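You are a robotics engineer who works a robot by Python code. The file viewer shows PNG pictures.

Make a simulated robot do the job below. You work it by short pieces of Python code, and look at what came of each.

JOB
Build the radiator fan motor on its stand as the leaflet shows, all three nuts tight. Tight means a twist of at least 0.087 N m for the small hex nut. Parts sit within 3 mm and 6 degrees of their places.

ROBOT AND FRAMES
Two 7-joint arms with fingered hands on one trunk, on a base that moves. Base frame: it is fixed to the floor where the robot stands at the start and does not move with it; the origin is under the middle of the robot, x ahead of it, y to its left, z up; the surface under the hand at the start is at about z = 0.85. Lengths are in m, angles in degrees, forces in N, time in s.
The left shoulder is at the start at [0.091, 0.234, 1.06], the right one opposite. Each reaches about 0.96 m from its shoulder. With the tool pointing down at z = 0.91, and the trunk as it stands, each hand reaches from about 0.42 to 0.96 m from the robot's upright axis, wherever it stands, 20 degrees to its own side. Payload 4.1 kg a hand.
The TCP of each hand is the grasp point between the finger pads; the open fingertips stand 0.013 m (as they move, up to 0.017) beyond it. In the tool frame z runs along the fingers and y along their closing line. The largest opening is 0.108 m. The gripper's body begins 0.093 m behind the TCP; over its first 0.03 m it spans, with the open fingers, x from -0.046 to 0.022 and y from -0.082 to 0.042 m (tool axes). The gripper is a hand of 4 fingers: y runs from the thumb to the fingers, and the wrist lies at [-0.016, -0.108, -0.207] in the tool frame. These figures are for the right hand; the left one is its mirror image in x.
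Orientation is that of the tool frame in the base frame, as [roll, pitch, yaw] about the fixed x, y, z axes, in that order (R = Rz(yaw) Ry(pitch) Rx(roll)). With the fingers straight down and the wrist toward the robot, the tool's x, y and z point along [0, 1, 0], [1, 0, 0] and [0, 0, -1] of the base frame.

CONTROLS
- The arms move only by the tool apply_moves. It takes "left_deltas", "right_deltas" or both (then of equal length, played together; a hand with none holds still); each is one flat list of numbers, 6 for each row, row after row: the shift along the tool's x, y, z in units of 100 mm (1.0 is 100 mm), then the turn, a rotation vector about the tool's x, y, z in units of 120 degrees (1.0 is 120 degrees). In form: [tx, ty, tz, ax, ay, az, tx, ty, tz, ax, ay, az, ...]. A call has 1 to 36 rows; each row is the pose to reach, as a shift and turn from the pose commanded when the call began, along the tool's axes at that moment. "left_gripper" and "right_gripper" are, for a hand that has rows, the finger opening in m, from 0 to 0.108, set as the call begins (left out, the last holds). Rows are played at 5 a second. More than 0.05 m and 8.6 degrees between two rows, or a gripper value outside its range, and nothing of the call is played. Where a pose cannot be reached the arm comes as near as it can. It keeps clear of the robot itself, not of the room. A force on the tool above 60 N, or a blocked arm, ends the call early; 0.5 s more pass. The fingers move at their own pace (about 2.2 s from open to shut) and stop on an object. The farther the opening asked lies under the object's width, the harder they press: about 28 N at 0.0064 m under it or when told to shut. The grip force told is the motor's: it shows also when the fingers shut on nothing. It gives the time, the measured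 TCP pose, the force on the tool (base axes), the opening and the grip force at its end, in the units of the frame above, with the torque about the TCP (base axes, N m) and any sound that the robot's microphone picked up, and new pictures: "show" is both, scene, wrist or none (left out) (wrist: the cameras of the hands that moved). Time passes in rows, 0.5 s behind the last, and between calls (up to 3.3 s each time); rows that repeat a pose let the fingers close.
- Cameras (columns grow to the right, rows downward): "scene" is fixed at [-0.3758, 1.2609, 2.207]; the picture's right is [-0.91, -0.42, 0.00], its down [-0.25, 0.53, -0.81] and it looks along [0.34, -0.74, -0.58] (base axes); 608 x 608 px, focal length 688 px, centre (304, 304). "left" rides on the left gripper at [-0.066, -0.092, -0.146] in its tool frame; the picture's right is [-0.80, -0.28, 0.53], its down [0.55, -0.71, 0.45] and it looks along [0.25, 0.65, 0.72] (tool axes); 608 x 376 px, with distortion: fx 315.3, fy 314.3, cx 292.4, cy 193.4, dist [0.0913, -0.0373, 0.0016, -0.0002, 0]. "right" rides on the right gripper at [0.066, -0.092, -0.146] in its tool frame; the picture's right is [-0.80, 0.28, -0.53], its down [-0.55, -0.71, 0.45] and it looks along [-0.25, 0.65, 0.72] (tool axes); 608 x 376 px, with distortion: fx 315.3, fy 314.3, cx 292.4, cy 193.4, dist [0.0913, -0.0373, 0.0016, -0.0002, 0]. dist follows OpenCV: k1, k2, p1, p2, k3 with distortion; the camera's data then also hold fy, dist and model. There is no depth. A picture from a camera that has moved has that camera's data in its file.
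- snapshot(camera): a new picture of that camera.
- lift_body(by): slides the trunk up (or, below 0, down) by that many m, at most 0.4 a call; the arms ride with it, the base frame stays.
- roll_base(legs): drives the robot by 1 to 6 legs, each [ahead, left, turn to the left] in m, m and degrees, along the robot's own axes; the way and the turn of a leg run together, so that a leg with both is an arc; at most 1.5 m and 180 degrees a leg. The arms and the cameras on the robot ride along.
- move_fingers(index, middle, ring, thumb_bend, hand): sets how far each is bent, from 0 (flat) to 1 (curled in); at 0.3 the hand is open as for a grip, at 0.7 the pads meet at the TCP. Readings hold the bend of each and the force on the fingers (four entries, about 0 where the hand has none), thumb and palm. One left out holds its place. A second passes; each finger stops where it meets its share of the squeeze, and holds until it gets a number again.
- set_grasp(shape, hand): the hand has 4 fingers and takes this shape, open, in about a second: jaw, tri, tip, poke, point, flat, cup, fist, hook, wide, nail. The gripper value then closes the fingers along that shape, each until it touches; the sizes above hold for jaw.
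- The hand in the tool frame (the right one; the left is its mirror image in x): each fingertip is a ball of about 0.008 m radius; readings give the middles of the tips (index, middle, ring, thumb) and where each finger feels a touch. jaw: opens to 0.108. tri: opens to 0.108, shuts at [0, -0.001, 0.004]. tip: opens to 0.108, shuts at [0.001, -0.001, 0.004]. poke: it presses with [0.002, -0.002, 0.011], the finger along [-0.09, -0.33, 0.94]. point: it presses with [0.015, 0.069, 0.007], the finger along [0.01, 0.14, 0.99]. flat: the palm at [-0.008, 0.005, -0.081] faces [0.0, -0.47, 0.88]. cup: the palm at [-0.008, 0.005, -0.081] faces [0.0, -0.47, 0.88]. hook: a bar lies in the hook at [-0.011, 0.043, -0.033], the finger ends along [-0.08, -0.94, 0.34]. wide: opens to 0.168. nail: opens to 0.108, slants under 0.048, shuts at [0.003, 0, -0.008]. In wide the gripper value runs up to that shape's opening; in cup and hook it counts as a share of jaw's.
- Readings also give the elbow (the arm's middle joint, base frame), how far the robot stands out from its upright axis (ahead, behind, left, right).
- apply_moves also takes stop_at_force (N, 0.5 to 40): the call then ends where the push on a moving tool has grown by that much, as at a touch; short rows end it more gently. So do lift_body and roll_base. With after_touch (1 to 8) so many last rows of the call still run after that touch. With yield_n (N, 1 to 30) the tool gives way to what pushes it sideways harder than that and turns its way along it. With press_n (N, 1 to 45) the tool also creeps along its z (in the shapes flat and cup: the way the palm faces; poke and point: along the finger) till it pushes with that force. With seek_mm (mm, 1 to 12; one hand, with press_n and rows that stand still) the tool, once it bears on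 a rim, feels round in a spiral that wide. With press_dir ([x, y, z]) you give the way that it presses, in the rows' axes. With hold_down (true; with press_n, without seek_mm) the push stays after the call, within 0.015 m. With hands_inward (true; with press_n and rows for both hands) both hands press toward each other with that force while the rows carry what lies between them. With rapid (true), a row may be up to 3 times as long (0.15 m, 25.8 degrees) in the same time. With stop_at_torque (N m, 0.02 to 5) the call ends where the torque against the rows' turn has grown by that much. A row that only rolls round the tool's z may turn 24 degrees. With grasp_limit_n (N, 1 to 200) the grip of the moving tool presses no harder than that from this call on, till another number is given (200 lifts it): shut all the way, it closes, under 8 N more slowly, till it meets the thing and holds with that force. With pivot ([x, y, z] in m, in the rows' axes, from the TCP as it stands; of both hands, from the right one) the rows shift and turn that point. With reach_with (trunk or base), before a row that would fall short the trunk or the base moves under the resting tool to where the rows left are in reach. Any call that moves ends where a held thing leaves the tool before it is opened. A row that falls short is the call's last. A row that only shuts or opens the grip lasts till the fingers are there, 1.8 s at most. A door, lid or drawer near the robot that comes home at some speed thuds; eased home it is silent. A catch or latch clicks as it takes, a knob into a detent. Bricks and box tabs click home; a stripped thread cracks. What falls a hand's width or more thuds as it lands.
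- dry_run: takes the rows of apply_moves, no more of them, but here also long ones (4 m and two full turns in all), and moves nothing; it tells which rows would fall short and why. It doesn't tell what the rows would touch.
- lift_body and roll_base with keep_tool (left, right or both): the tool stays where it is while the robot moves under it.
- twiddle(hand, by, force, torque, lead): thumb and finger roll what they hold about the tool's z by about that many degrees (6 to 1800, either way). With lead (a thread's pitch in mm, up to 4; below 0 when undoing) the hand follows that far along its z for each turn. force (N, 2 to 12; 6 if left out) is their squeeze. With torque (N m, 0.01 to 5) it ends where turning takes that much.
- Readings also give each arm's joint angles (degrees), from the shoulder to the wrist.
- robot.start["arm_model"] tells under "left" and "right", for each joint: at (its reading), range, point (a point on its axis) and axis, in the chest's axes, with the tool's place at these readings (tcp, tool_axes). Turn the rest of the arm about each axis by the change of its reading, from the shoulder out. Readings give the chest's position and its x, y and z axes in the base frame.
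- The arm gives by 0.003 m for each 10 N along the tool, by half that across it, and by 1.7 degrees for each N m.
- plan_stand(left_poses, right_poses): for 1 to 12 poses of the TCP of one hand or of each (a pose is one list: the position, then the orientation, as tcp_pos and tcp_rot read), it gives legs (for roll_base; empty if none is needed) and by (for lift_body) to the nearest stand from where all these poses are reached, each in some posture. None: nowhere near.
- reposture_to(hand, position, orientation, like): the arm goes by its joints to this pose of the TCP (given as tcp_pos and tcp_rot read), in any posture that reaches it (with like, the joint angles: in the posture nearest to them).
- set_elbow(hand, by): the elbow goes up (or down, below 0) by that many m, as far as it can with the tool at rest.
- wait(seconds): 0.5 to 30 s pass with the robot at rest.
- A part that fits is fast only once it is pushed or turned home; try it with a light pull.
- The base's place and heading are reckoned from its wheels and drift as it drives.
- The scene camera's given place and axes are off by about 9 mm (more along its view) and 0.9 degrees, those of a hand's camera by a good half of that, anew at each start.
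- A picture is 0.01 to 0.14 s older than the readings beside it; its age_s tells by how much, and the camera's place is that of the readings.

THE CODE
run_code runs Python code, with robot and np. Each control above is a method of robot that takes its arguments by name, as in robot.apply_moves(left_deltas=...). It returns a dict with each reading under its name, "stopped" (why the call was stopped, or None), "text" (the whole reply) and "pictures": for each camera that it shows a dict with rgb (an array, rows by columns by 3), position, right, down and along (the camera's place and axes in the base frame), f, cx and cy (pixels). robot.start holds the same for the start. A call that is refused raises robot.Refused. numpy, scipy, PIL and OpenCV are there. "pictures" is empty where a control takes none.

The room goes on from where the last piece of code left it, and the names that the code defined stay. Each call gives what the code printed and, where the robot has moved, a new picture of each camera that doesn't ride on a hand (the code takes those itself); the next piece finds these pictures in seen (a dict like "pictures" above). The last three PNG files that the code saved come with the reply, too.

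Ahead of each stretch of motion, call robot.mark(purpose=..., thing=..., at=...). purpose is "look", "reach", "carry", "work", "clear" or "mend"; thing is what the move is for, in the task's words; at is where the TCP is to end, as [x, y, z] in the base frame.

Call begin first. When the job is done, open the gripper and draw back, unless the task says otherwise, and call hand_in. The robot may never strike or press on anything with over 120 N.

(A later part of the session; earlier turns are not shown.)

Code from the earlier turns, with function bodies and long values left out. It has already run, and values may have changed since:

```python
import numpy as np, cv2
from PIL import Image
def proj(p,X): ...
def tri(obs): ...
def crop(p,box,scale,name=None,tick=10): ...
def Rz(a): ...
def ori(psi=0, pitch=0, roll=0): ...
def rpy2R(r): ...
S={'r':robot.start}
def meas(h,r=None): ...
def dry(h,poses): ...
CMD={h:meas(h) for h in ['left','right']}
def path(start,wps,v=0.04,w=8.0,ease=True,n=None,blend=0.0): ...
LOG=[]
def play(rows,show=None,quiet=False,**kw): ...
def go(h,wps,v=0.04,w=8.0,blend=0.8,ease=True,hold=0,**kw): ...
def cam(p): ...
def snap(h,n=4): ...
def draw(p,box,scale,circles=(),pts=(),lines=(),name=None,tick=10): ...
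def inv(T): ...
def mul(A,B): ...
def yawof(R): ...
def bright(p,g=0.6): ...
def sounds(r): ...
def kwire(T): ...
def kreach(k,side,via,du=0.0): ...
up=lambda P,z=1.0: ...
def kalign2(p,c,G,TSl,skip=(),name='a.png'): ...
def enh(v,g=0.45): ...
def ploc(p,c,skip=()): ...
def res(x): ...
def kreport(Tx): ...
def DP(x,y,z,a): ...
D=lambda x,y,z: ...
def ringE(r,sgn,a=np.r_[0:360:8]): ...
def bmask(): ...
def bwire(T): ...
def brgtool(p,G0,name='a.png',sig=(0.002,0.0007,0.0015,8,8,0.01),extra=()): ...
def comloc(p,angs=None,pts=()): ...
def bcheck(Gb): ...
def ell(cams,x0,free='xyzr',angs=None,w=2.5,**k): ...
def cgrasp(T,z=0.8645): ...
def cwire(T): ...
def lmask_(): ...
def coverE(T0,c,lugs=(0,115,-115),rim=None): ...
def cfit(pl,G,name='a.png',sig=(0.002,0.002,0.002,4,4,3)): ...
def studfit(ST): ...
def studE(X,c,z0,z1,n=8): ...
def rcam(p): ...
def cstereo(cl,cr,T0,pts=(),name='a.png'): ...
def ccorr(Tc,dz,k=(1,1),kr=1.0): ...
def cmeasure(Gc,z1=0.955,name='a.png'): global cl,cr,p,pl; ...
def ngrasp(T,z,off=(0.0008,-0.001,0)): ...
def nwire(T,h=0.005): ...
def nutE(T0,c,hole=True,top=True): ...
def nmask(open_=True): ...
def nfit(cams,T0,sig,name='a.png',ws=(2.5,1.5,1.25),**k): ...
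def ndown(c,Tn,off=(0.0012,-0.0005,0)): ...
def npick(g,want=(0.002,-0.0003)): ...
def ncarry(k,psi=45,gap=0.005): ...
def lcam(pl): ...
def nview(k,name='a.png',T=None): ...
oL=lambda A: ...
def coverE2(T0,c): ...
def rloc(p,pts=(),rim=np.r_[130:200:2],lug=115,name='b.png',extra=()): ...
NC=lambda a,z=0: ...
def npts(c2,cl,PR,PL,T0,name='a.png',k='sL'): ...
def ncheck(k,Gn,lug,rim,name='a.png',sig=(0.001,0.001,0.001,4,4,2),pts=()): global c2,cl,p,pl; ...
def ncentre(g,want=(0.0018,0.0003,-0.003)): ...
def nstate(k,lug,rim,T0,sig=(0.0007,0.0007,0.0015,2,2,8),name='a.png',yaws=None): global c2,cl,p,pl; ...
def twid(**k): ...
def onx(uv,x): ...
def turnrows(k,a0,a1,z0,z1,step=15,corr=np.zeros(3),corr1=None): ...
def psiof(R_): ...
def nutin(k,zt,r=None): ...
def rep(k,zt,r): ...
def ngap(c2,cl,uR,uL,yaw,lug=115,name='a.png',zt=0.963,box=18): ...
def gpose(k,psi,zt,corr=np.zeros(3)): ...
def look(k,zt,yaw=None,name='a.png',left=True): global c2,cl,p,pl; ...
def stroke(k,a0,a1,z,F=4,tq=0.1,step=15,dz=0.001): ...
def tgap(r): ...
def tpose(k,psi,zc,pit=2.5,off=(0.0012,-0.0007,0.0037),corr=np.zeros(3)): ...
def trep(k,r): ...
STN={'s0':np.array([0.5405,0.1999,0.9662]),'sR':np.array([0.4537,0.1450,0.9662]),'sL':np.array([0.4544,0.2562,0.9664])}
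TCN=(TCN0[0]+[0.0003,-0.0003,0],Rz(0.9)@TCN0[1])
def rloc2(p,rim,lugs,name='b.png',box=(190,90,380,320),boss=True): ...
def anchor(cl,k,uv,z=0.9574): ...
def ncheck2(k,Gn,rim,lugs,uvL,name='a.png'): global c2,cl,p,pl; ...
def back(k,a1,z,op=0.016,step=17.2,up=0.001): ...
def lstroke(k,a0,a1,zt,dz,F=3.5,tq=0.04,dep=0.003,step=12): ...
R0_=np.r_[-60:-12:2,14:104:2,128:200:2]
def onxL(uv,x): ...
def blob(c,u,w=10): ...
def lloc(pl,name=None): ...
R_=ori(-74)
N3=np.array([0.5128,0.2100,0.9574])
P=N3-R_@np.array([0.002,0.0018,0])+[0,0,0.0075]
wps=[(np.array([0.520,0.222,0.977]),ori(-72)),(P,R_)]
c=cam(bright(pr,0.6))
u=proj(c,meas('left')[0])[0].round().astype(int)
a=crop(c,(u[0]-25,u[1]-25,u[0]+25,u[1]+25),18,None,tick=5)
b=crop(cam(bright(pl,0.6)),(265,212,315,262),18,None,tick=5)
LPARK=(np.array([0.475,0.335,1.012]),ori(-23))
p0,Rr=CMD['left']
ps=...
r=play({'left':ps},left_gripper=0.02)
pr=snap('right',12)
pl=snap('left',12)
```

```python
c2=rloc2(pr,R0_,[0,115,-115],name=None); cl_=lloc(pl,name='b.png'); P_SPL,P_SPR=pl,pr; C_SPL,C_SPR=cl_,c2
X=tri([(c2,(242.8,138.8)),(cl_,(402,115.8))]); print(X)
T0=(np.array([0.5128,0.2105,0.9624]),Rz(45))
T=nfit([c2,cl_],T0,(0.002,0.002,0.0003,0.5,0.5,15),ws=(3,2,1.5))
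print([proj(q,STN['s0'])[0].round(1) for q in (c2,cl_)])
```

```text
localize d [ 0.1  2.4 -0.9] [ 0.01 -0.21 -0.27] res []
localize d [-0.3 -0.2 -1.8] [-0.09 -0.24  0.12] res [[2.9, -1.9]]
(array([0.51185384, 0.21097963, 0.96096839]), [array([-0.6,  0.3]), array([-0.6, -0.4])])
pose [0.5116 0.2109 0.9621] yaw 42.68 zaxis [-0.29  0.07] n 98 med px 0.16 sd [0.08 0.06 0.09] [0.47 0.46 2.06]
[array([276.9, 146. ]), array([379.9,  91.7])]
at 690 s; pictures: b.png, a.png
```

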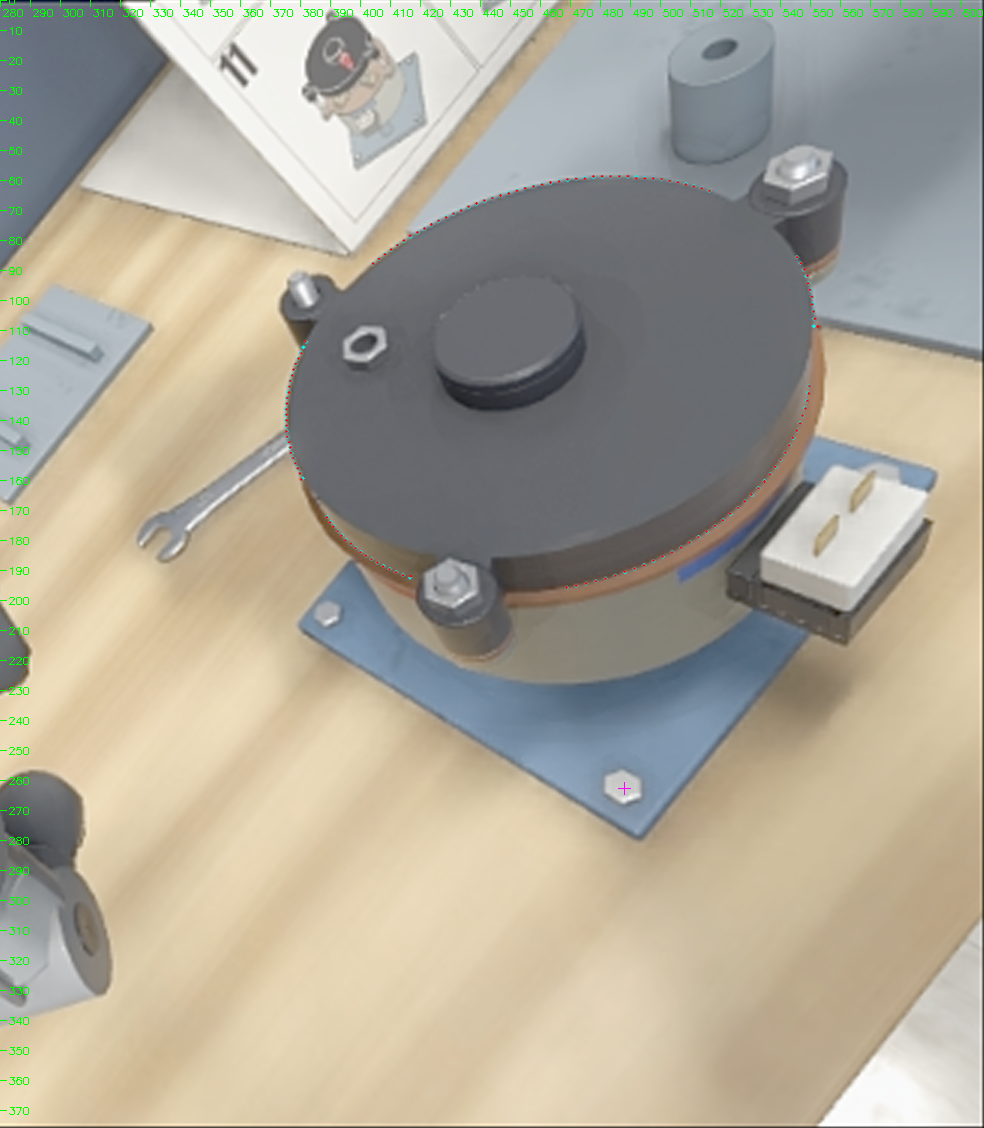

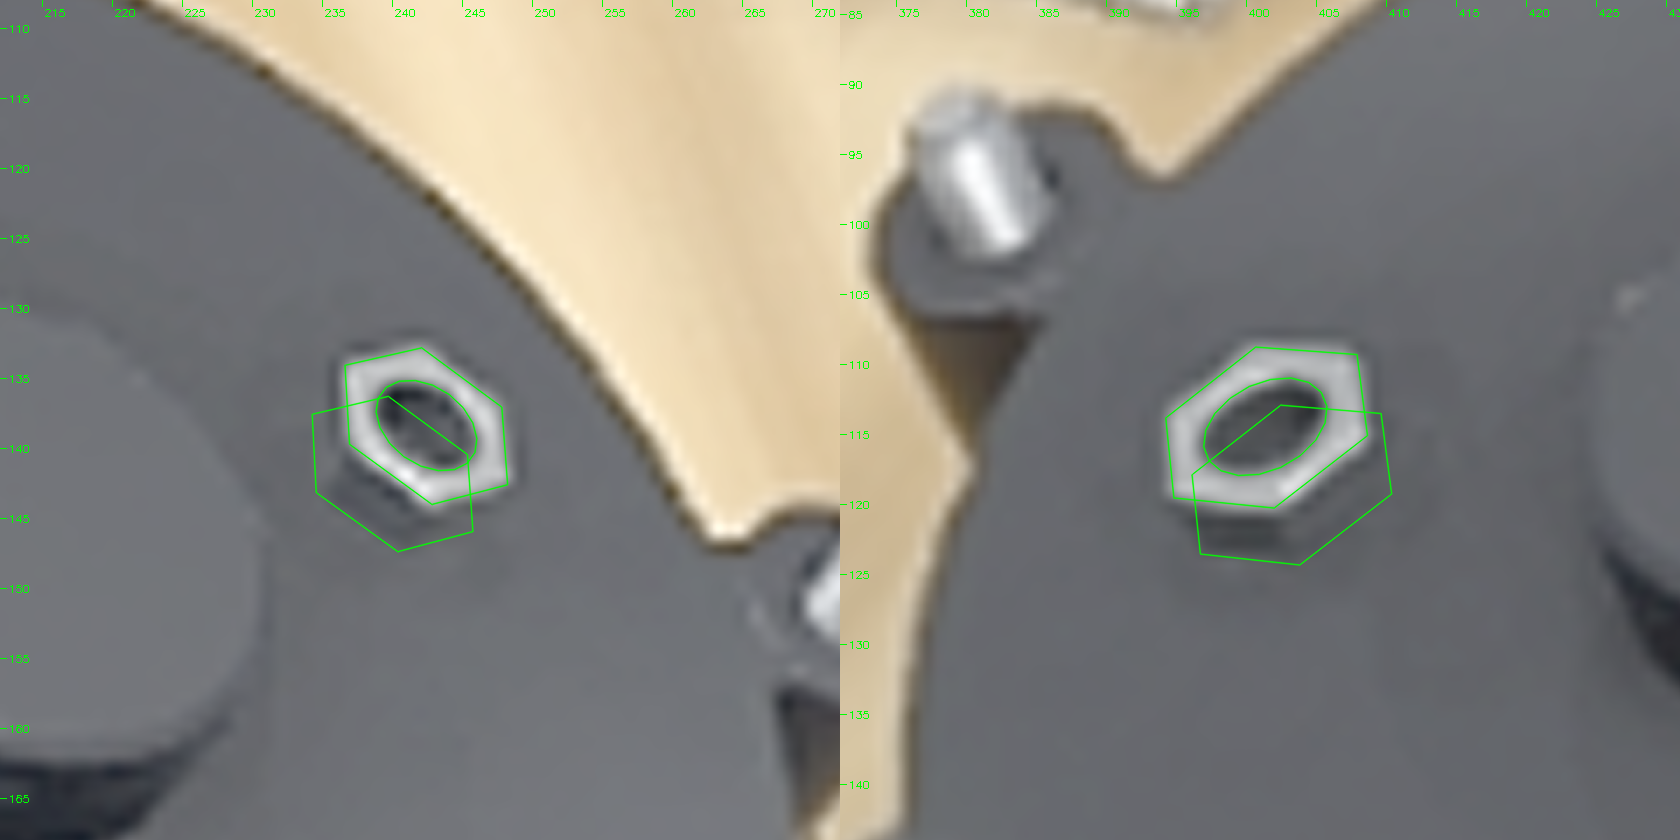

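```python
N3T=T
for i,r in enumerate(LOG):
    if r['time_s']>395 and r.get('right_shape')=='nail' and r['right_gripper_force']>1 and r['right_opening']<0.008 and (r['time_s']<470 or r['time_s']>530):
        t=r.get('right_touch') or [None]*4
        f=lambda a:None if a is None else (np.array(a)*1000).round(1).tolist()
        print(i,r['time_s'],r['right_tcp_pos'],'psi %.0f'%psiof(rpy2R(r['right_tcp_rot'])),r['right_opening'],r['right_gripper_force'],'tips',f(r['right_fingertips'][0]),f(r['right_fingertips'][3]),'touch',f(t[0]),f(t[3]))
for psi in (-20,0,20,100,120,130,140,150): print(psi,dry('right',[(np.array([0.54,0.2,0.96]),ori(psi))])[:250].split('\n')[0])
```

```text
176 407.8 [0.4548, 0.2549, 0.9662] psi 105 0.0008 5.1 tips [2.5, 11.3, -7.2] [2.3, -9.6, -7.9] touch [-1.8, 7.3, -0.1] [-2.3, -2.7, 0.1]
178 414.0 [0.4541, 0.2525, 0.9638] psi -15 0.0043 7.9 tips [2.8, 9.3, -8.0] [1.9, -10.3, -9.0] touch [2.2, 5.4, -2.1] [1.5, -4.6, -0.5]
180 421.6 [0.4535, 0.2533, 0.9637] psi -15 0.0059 6.0 tips [2.2, 9.1, -7.8] [2.1, -10.7, -9.0] touch [1.0, 4.8, -2.1] [1.9, -5.5, -2.2]
182 429.1 [0.455, 0.2539, 0.9612] psi -15 0.0047 4.4 tips [3.3, 9.3, -8.3] [2.9, -10.0, -9.7] touch [2.1, 5.1, -2.2] [3.8, -4.7, -2.4]
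184 436.2 [0.4538, 0.2534, 0.9619] psi -15 0.0041 4.8 tips [3.6, 9.9, -8.7] [2.2, -9.6, -9.1] touch [1.2, 6.0, -1.9] [2.5, -4.8, -1.6]
186 443.5 [0.454, 0.2541, 0.9629] psi -15 0.0046 6.4 tips [2.8, 9.2, -8.1] [1.4, -10.4, -8.9] touch [0.7, 5.2, -2.3] [2.4, -4.5, -0.4]
188 450.9 [0.4551, 0.2556, 0.96] psi -15 0.0002 6.4 tips [3.6, 5.8, -8.1] [1.3, -7.8, -8.7] touch [0.7, 3.2, -3.4] [-0.2, -2.8, -1.8]
190 457.3 [0.4552, 0.2526, 0.9589] psi -15 0.0019 4.7 tips [3.1, 5.8, -8.8] [2.0, -7.7, -8.8] touch [4.2, 3.4, -3.7] [1.8, -5.9, -4.6]
192 463.8 [0.4547, 0.2554, 0.9603] psi -15 0.0007 5.2 tips [2.3, 5.8, -8.4] [1.9, -8.7, -8.8] touch [1.8, 3.5, -2.9] [1.4, -4.1, -2.6]
218 531.9 [0.4552, 0.2531, 0.9609] psi 5 0.0027 2.6 tips [3.2, 9.1, -8.4] [2.4, -11.1, -7.9] touch [1.7, 5.2, 0.0] [2.0, -7.0, -0.4]
232 555.4 [0.5434, -0.0356, 0.8581] psi 44 0.0061 5.1 tips [2.5, 9.7, -8.0] [2.8, -10.0, -8.3] touch [2.0, 6.1, -3.7] [1.4, -4.4, -2.7]
233 556.7 [0.543, -0.0346, 0.8817] psi 44 0.0046 2.7 tips [2.5, 9.7, -8.0] [2.1, -9.1, -8.9] touch [0.1, 6.1, -0.3] [-0.6, -3.4, -1.2]
234 559.8 [0.4531, 0.1442, 0.9724] psi 45 0.0053 3.2 tips [2.5, 9.7, -8.0] [2.1, -9.1, -8.9] touch [0.7, 7.3, 0.0] [-1.1, -3.6, -1.0]
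235 560.7 [0.453, 0.1429, 0.9688] psi 45 0.0053 2.8 tips [2.5, 9.7, -8.0] [2.1, -9.1, -8.9] touch [-0.4, 6.8, -1.3] [-0.8, -2.7, -0.5]
236 561.4 [0.4541, 0.1433, 0.9701] psi 45 0.0053 2.8 tips [2.5, 9.7, -8.0] [2.1, -9.1, -8.9] touch [0.4, 5.8, -0.9] [-0.4, -2.6, -1.4]
237 563.1 [0.4544, 0.1431, 0.9648] psi 45 0.0045 2.7 tips [2.5, 9.7, -8.0] [2.2, -10.4, -9.2] touch [0.1, 5.9, -1.1] [1.7, -4.2, -0.8]
239 571.1 [0.4524, 0.1437, 0.9615] psi -20 0.0068 3.9 tips [3.0, 10.5, -7.3] [1.8, -10.0, -9.0] touch [0.3, 7.1, -2.6] [2.1, -3.8, -2.6]
241 579.7 [0.4542, 0.1431, 0.9644] psi -20 0.0054 3.0 tips [3.1, 9.5, -8.4] [1.9, -11.1, -9.3] touch [1.3, 4.9, -3.1] [1.7, -6.0, -2.7]
243 588.2 [0.4529, 0.1434, 0.9616] psi -20 0.0059 3.3 tips [2.8, 9.0, -8.3] [2.1, -10.8, -8.2] touch [0.6, 4.6, -1.9] [-0.3, -5.2, -3.5]
245 597.8 [0.4534, 0.1432, 0.9639] psi -20 0.0048 3.3 tips [2.8, 8.8, -8.5] [2.1, -10.7, -9.0] touch [2.6, 5.5, -1.7] [2.6, -4.6, -1.7]
247 606.6 [0.4529, 0.1439, 0.9613] psi -20 0.0062 3.4 tips [3.2, 9.9, -7.4] [2.8, -9.9, -9.2] touch [1.2, 6.1, -3.2] [1.7, -5.6, -2.3]
249 615.6 [0.4524, 0.1439, 0.9605] psi -20 0.0077 3.8 tips [2.5, 9.7, -7.6] [1.9, -9.7, -9.5] touch [1.6, 5.7, -3.9] [3.2, -4.4, -4.5]
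251 624.3 [0.4531, 0.1443, 0.9595] psi -20 0.0012 3.5 tips [2.8, 6.9, -8.3] [2.5, -8.0, -8.8] touch [1.0, 3.6, -2.6] [3.2, -4.1, -0.9]
253 633.1 [0.4531, 0.1434, 0.9606] psi -20 0.0045 2.5 tips [3.1, 8.8, -6.5] [2.5, -11.1, -8.1] touch [0.7, 5.1, -1.7] [0.8, -6.2, -1.5]
255 641.0 [0.4546, 0.144, 0.9595] psi 30 0.0018 3.7 tips [3.4, 8.8, -7.0] [2.6, -10.4, -8.5] touch [1.6, 5.4, 0.2] [-0.2, -6.8, -0.9]
260 650.9 [0.547, -0.0896, 0.8573] psi 17 0.0051 5.2 tips [2.8, 10.1, -8.0] [2.0, -10.3, -9.0] touch [1.7, 6.2, -2.3] [0.9, -4.3, -3.1]
261 652.2 [0.548, -0.0893, 0.8809] psi 17 0.0041 5.0 tips [2.8, 10.1, -8.0] [1.9, -9.1, -8.8] touch [-1.0, 6.1, -1.0] [-1.4, -3.9, -1.2]
262 655.9 [0.5421, 0.1976, 0.9748] psi 52 0.0036 3.5 tips [2.8, 10.1, -8.0] [1.9, -9.1, -8.8] touch [-0.4, 6.1, -1.3] [0.0, -4.2, -0.9]
263 656.8 [0.5419, 0.1993, 0.9702] psi 52 0.0016 3.4 tips [2.9, 8.0, -8.5] [2.0, -7.1, -8.5] touch None None
264 658.0 [0.542, 0.1991, 0.9704] psi 52 0.0 4.1 tips [3.5, 7.1, -7.8] [2.8, -6.1, -7.9] touch None None
-20 every row is in reach
0 every row is in reach
20 every row is in reach
100 every row is in reach
120 every row is in reach
130 every row is in reach
140 right hand would fall short: row 1 (row 1: the arm is stretched; short by 0.006 m and 4.0 degrees; no clear posture reaches the last pose from here; it does with the base 0.1 m ahead and 0.0 to the left; it does with the tool turned by [23.0, -19.0, 
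150 right hand would fall short: row 1 (row 1: the arm is stretched; short by 0.014 m and 11.0 degrees; no clear posture reaches the last pose from here; it does with the base 0.071 m ahead and 0.071 to the left; it does with the tool turned by [26.0, -1
at 690 s; pictures: scene
```

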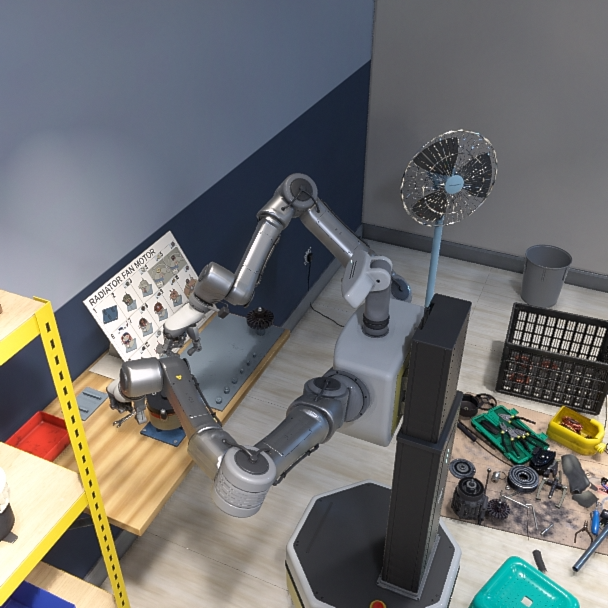

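```python
psi=102.7; R_=ori(psi); G=np.array([0.0025,0.0003,0]); Nc=np.r_[N3T[0][:2],0.9574]
Ph=Nc-R_@G+[0,0,0.007]
robot.mark(purpose='reach',thing='third hex nut',at=[float(v) for v in Nc-R_@G])
r=go('right',[(Ph+[-0.002,-0.012,0.028],ori(psi-4)),(Ph+[0,0,0.008],R_),(Ph,R_)],v=0.02,w=7.5,blend=0.5,right_gripper=0.02); sounds(r)
pr=snap('right',12); pl=snap('left',12)
Image.fromarray(np.vstack([bright(pl,0.6)['rgb'],bright(pr,0.6)['rgb']])).resize((1216,1504),Image.LANCZOS).save('a.png')
```

```text
t=692.4 stopped=None
 right p=[0.5162, 0.2121, 0.964] rpy=[179.8, -0.3, -167.5] psi=102.5 F=[-0.2, 0.6, 0.6] T=[-0.02, -0.02, 0.01] open=0.0177 gf=0.0 elbow=[0.4076, -0.2062, 1.1643] q=[106.8, 11.9, -72.2, 70.8, 119.1, -58.8, -25.1]
  right joints allow a turn about the tool's z of: [70.0, -30.0]
  meas-cmd right [ 2.1  0.9 -0.4] [ 0.13  0.34 -0.2 ]
at 692 s; pictures: scene, a.png
```

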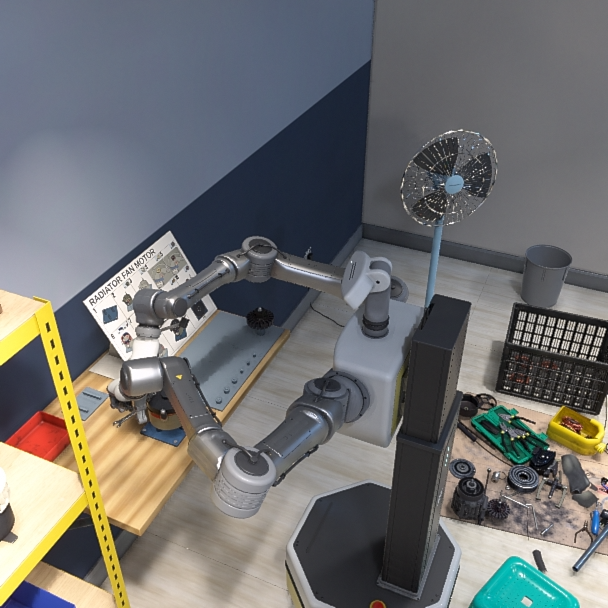

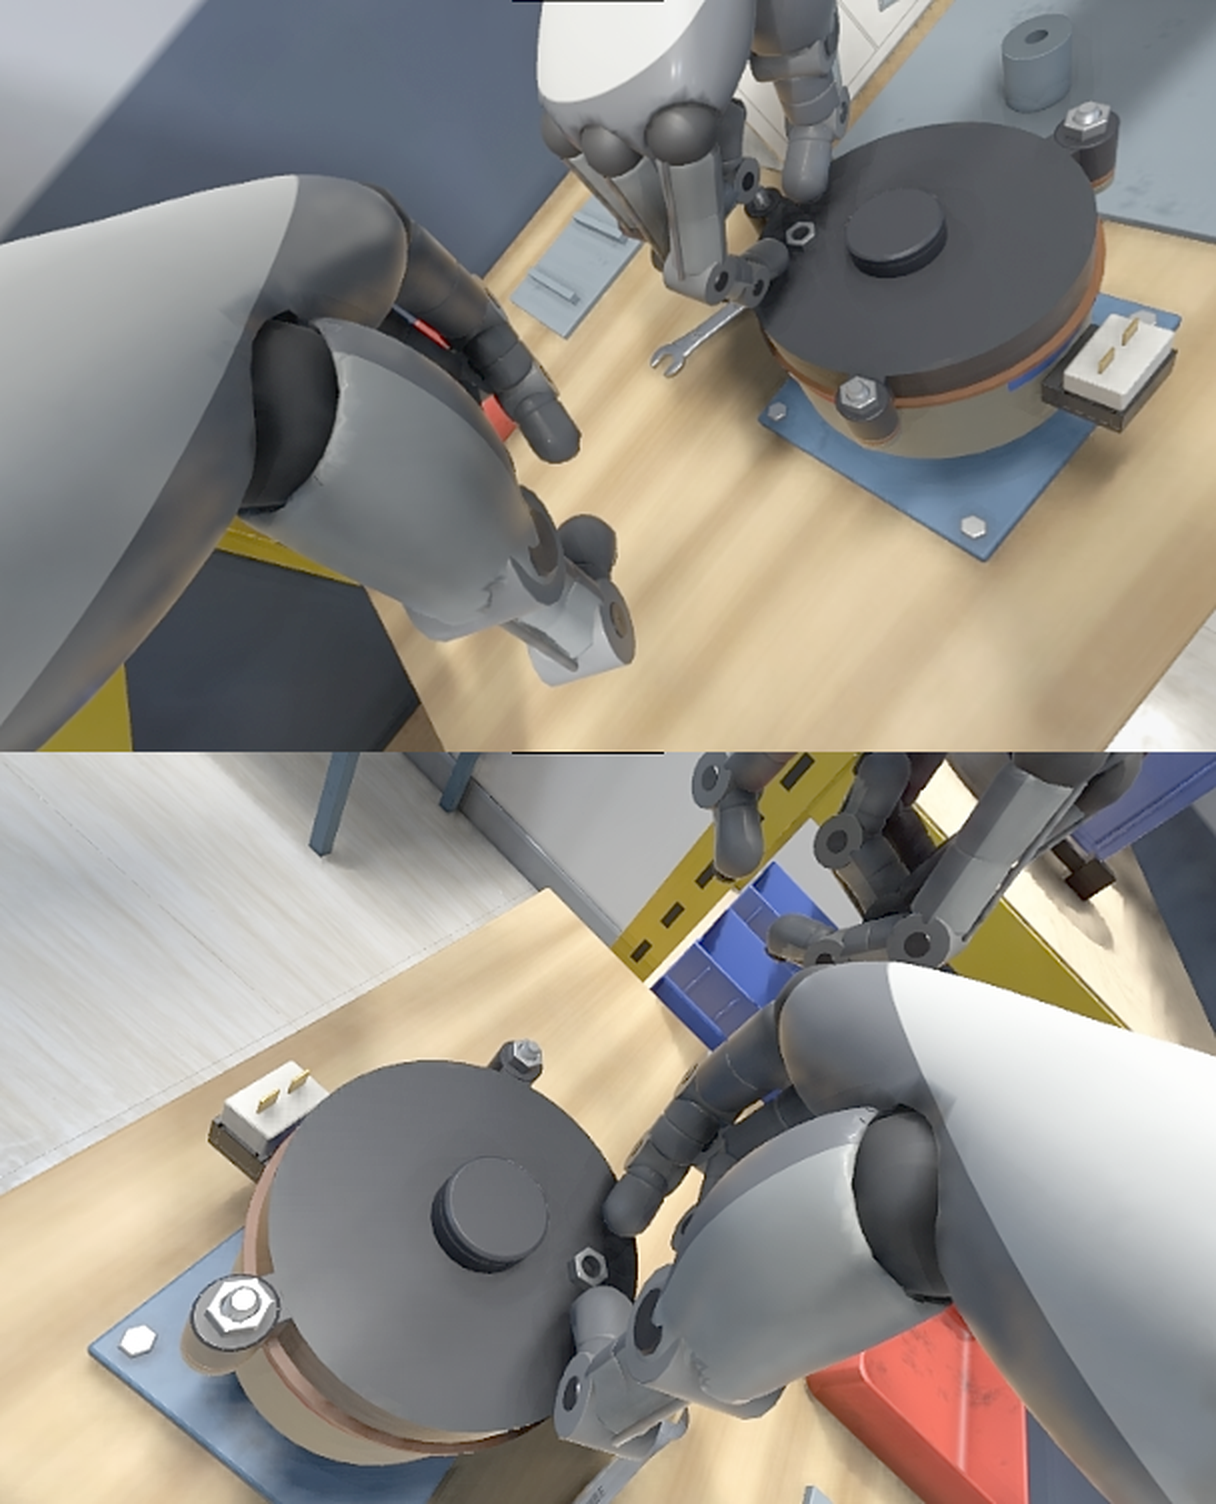

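```python
RIM3=np.r_[20:102:2,130:230:2,262:310:2]
def nutcov(pr,T0,name='a.png',rim=RIM3):
    c2=rloc2(pr,rim,[115,-115],name='b.png',box=(90,130,340,376))
    T=nfit([c2],T0,(0.002,0.002,0.0001,0.3,0.3,10),ws=(3,2,1.5),name=name)
    g=mul(inv(c2['T']),T); print('nut top in tool',(g[0]*1000).round(2),'yaw rel',(yawof(T[1])-psiof(c2['T'][1])+30)%60-30,'tcp vis',c2['T'][0].round(4))
    return c2,T,g
c2,T,g=nutcov(pr,N3T); print(S['r']['right_fingertips'])
```

```text
localize d [ 0.4  1.3 -1.5] [-0.14 -0.08 -0.16] res []
pose [0.5115 0.211  0.9621] yaw 42.55 zaxis [-0.32 -0.04] n 50 med px 0.13 sd [0.06 0.09 0.1 ] [0.29 0.3  2.05]
nut top in tool [ 4.83 -0.88  0.59] yaw rel 0.1637945159327856 tcp vis [0.5161 0.2129 0.9627]
[[0.0027, 0.0167, -0.007], [-0.0106, -0.0035, -0.0503], [-0.0273, -0.0079, -0.0602], [0.0008, -0.0184, -0.0074]]
at 692 s; pictures: b.png, a.png
```

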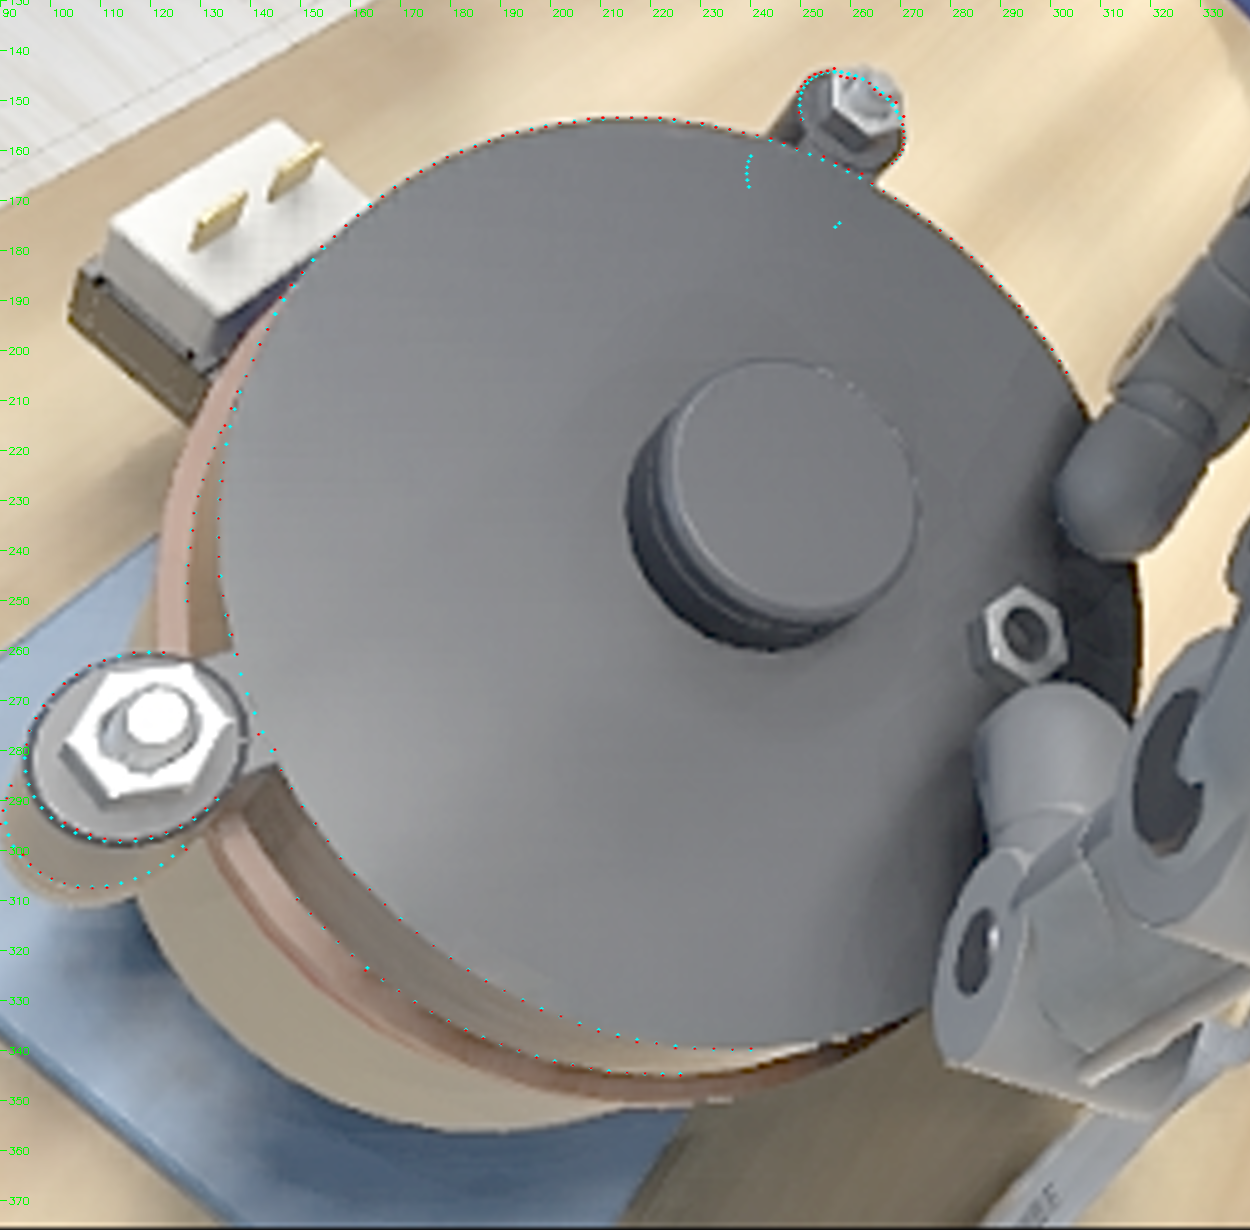

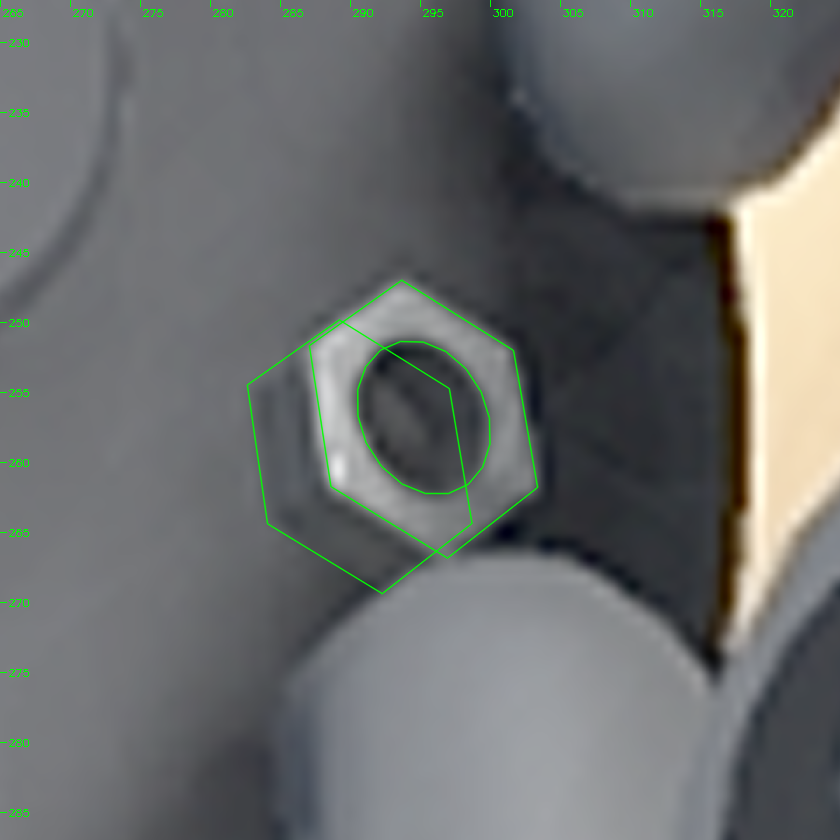

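```python
p0,Rr=CMD['right']; P1=p0+Rr@np.array([0.0023,-0.0009,0.002])
r=play({'right':[(P1,Rr)]*5},press_n=3); sounds(r); print(r['right_finger forces'])
pr=snap('right',12); c2,T,g=nutcov(pr,N3T)
```

```text
CMD reset to measured
t=693.5 stopped=None
 right p=[0.514, 0.2099, 0.9581] rpy=[179.7, -0.3, -167.6] psi=102.4 F=[0.8, 1.1, 2.5] T=[-0.05, 0.01, 0.03] open=0.0188 gf=0.0 elbow=[0.4108, -0.2055, 1.1609] q=[106.4, 12.3, -72.6, 72.1, 118.7, -58.1, -24.5]
  left_mean force: [0.04, 0.24, 0.26]
  right_mean force: [0.35, 0.21, 1.81]
  right_touch: [[0.0068, 0.014, 0.0011], None, None, None]
  right joints allow a turn about the tool's z of: [70.0, -30.0]
  meas-cmd right [0. 0. 0.] [0. 0. 0.]
[0.5, 0.1, 0.0, 0.0, 0.2, 0.1]
localize d [ 0.1  1.2 -0.8] [-0.2  -0.02 -0.23] res []
pose [0.5116 0.2109 0.9621] yaw 41.40 zaxis [-0.32 -0.01] n 50 med px 0.18 sd [0.06 0.09 0.1 ] [0.29 0.3  2.05]
nut top in tool [ 2.77  0.04 -4.13] yaw rel -0.8228311716969827 tcp vis [0.5143 0.2114 0.958 ]
at 694 s; pictures: scene, b.png, a.png
```

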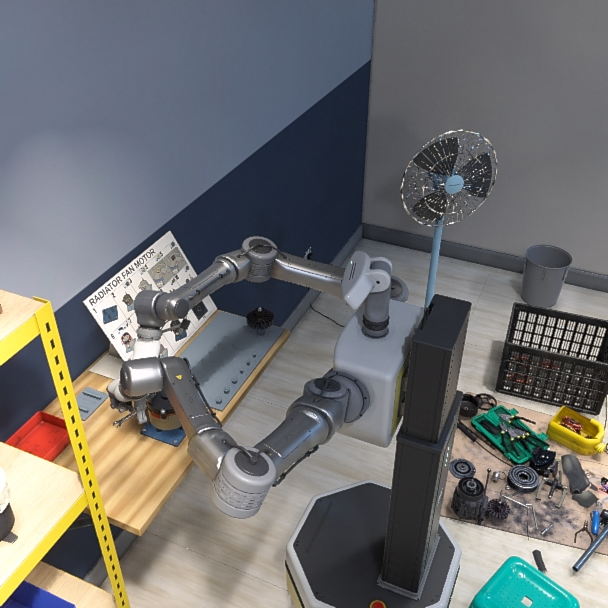

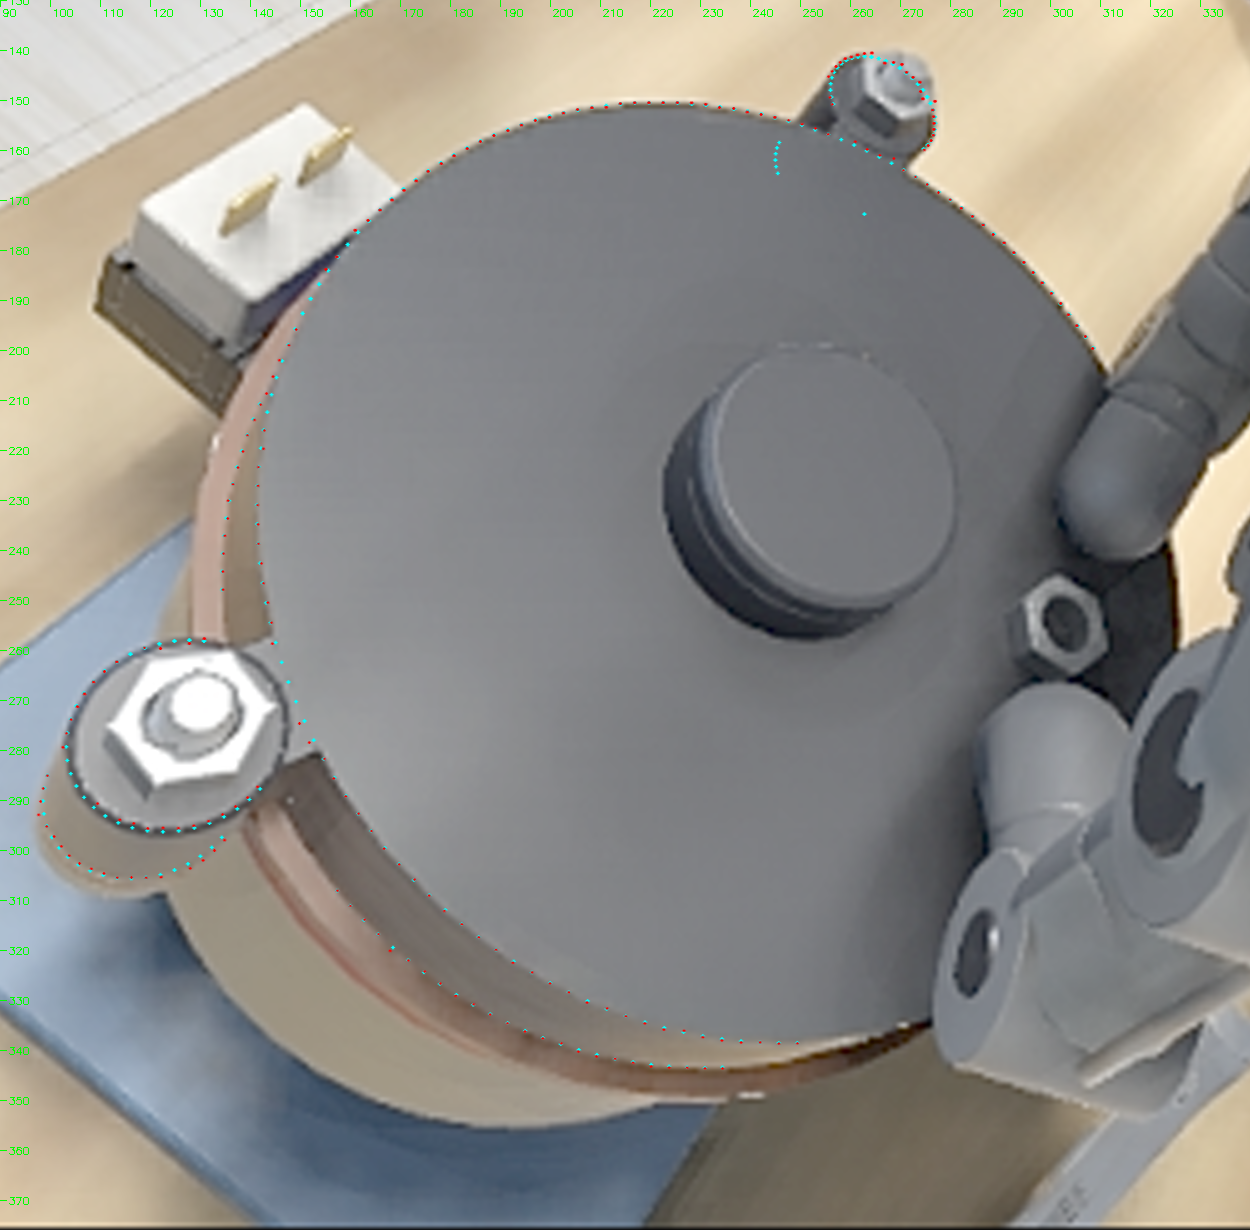

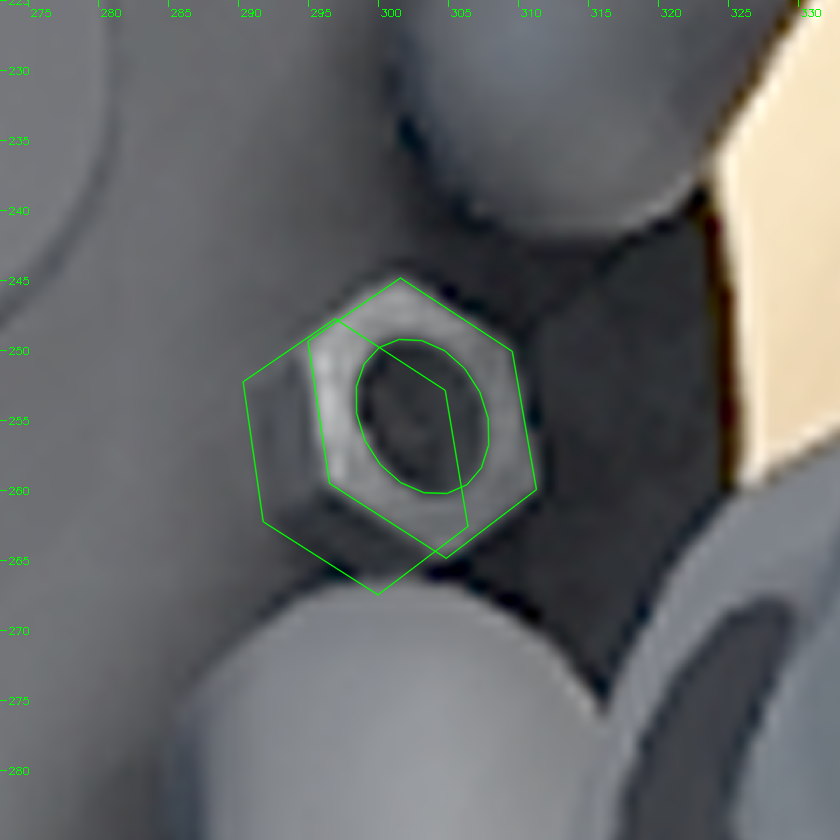

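```python
robot.mark(purpose='reach',thing='third hex nut',at=[0.514,0.210,0.958])
r=play({'right':[CMD['right']]*5},press_n=3,right_gripper=0.0,grasp_limit_n=4); sounds(r); print(r['right_finger forces'],r['right_fingertips'],tgap(r))
pr=snap('right',12); c2=rloc2(pr,RIM3,[115,-115],name=None); pl=snap('left',12); cl_=lloc(pl)
ims=[]
for q in (c2,cl_):
    u=proj(q,T[0])[0].round().astype(int); ims.append(draw(q,(u[0]-20,u[1]-20,u[0]+20,u[1]+20),20,lines=nwire(T),tick=5))
Image.fromarray(np.hstack(ims)).save('a.png'); print((mul(inv(c2['T']),T)[0]*1000).round(2))
```

```text
CMD reset to measured
t=695.0 stopped=None
 right p=[0.5143, 0.2098, 0.9576] rpy=[179.7, -0.3, -167.3] psi=102.7 F=[-0.7, 0.8, -0.6] T=[0.02, -0.02, 0.01] open=0.0002 gf=4.2 elbow=[0.4108, -0.2055, 1.1609] q=[106.4, 12.3, -72.5, 71.9, 118.7, -58.2, -24.6]
  left_mean force: [-0.02, 0.19, 0.09]
  right_mean force: [0.47, 0.29, 2.46]
  right joints allow a turn about the tool's z of: [70.0, -30.0]
  meas-cmd right [0. 0. 0.] [0. 0. 0.]
[0.0, 0.1, 0.1, 0.0, 0.0, 0.0] [[0.0032, 0.0047, -0.0082], [-0.0087, -0.0037, -0.0547], [-0.0282, -0.0082, -0.0635], [0.0029, -0.0053, -0.0098]] 10.0
localize d [ 0.   1.2 -0.7] [-0.25 -0.04 -0.3 ] res []
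localize d [ 0.2 -0.1 -2.1] [-0.25 -0.2   0.14] res [[2.9, -1.9]]
[ 2.98  0.15 -4.51]
at 695 s; pictures: scene, a.png
```

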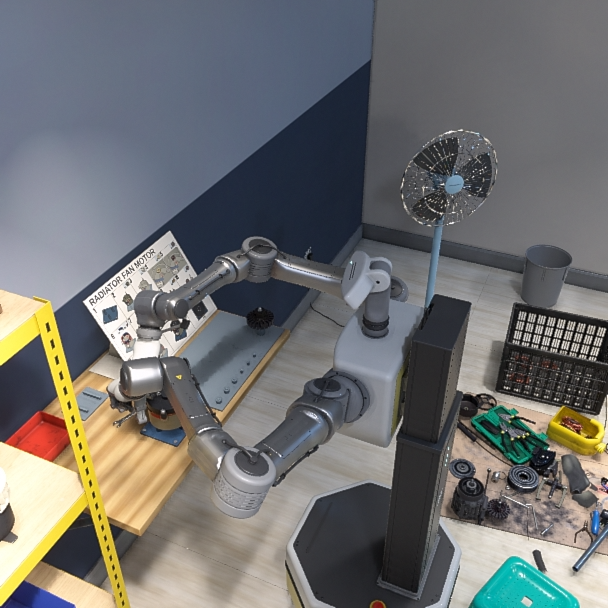

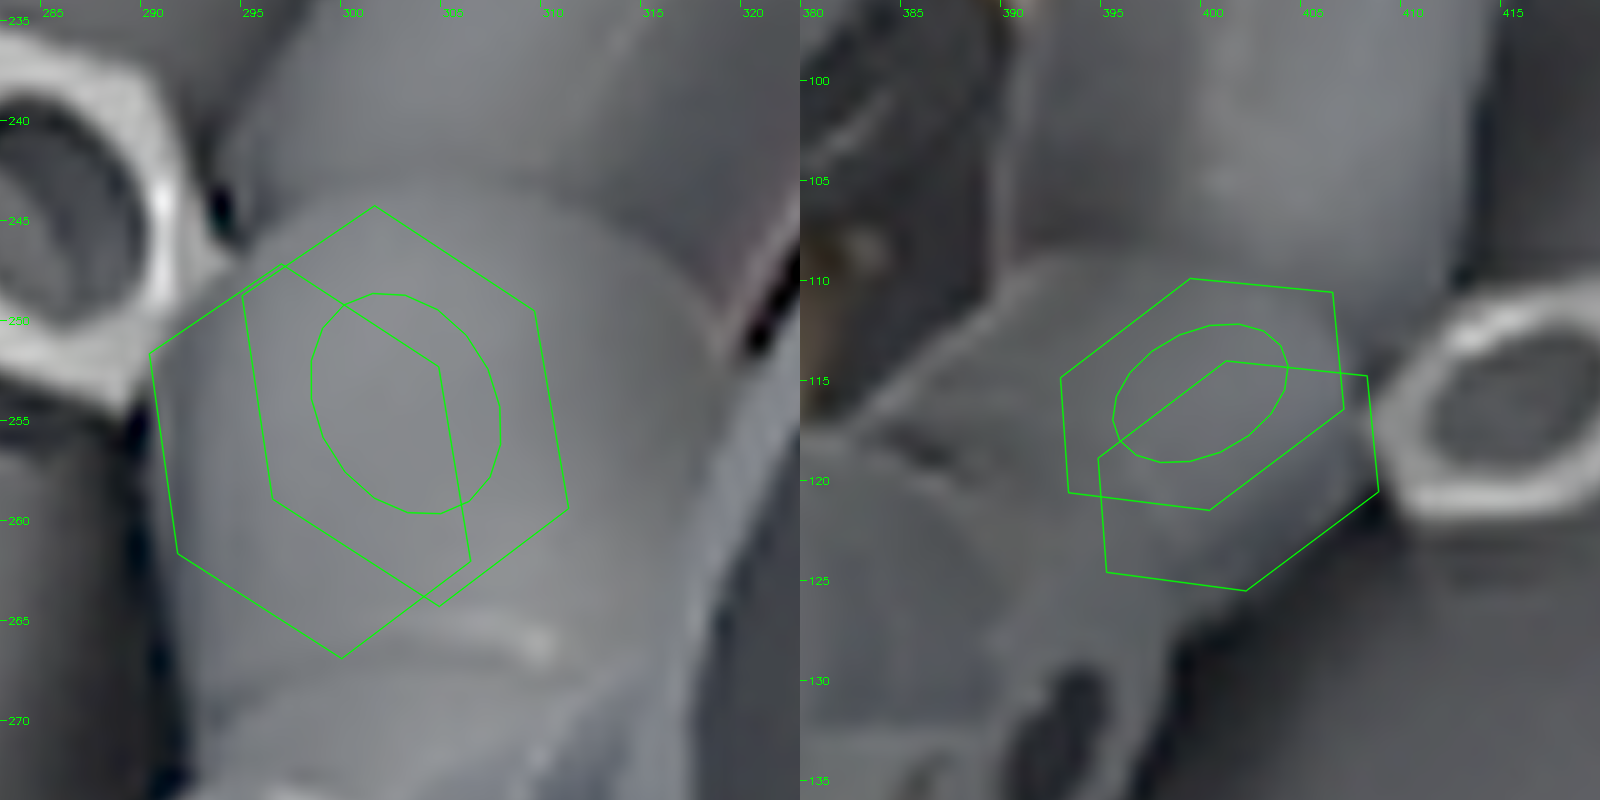

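```python
X=tri([(c2,(285,244.5)),(cl_,(416,116))]); print(X)
best=None
for y0 in (20,35,50):
    T=nfit([c2,cl_],(np.r_[X[0][:2],0.9622],Rz(y0)),(0.002,0.002,0.0003,0.5,0.5,15),ws=(3,2,1.5),name='a%d.png'%y0)
print(np.linalg.norm(T[0][:2]-TCN[0][:2]), np.degrees(np.arctan2(*(T[0]-TCN[0])[1::-1])))
Image.fromarray(np.hstack([crop(c2,(220,180,340,300),7),crop(cl_,(360,60,480,180),7)])).save('b.png')
```

```text
(array([0.49991395, 0.20734264, 0.96201581]), [array([0.2, 0. ]), array([0.2, 0. ])])
pose [0.5    0.2074 0.9621] yaw 0.27 zaxis [ 0.04 -0.11] n 97 med px 0.21 sd [0.05 0.05 0.07] [0.45 0.47 1.53]
pose [0.5    0.2074 0.9621] yaw 57.23 zaxis [-0.2  -0.21] n 96 med px 0.16 sd [0.05 0.05 0.07] [0.45 0.47 1.66]
pose [0.5    0.2074 0.9621] yaw 56.69 zaxis [ 0.   -0.04] n 94 med px 0.16 sd [0.05 0.05 0.07] [0.45 0.47 1.73]
0.021000147379463985 17.745340543282687
at 695 s; pictures: a35.png, a50.png, b.png
```

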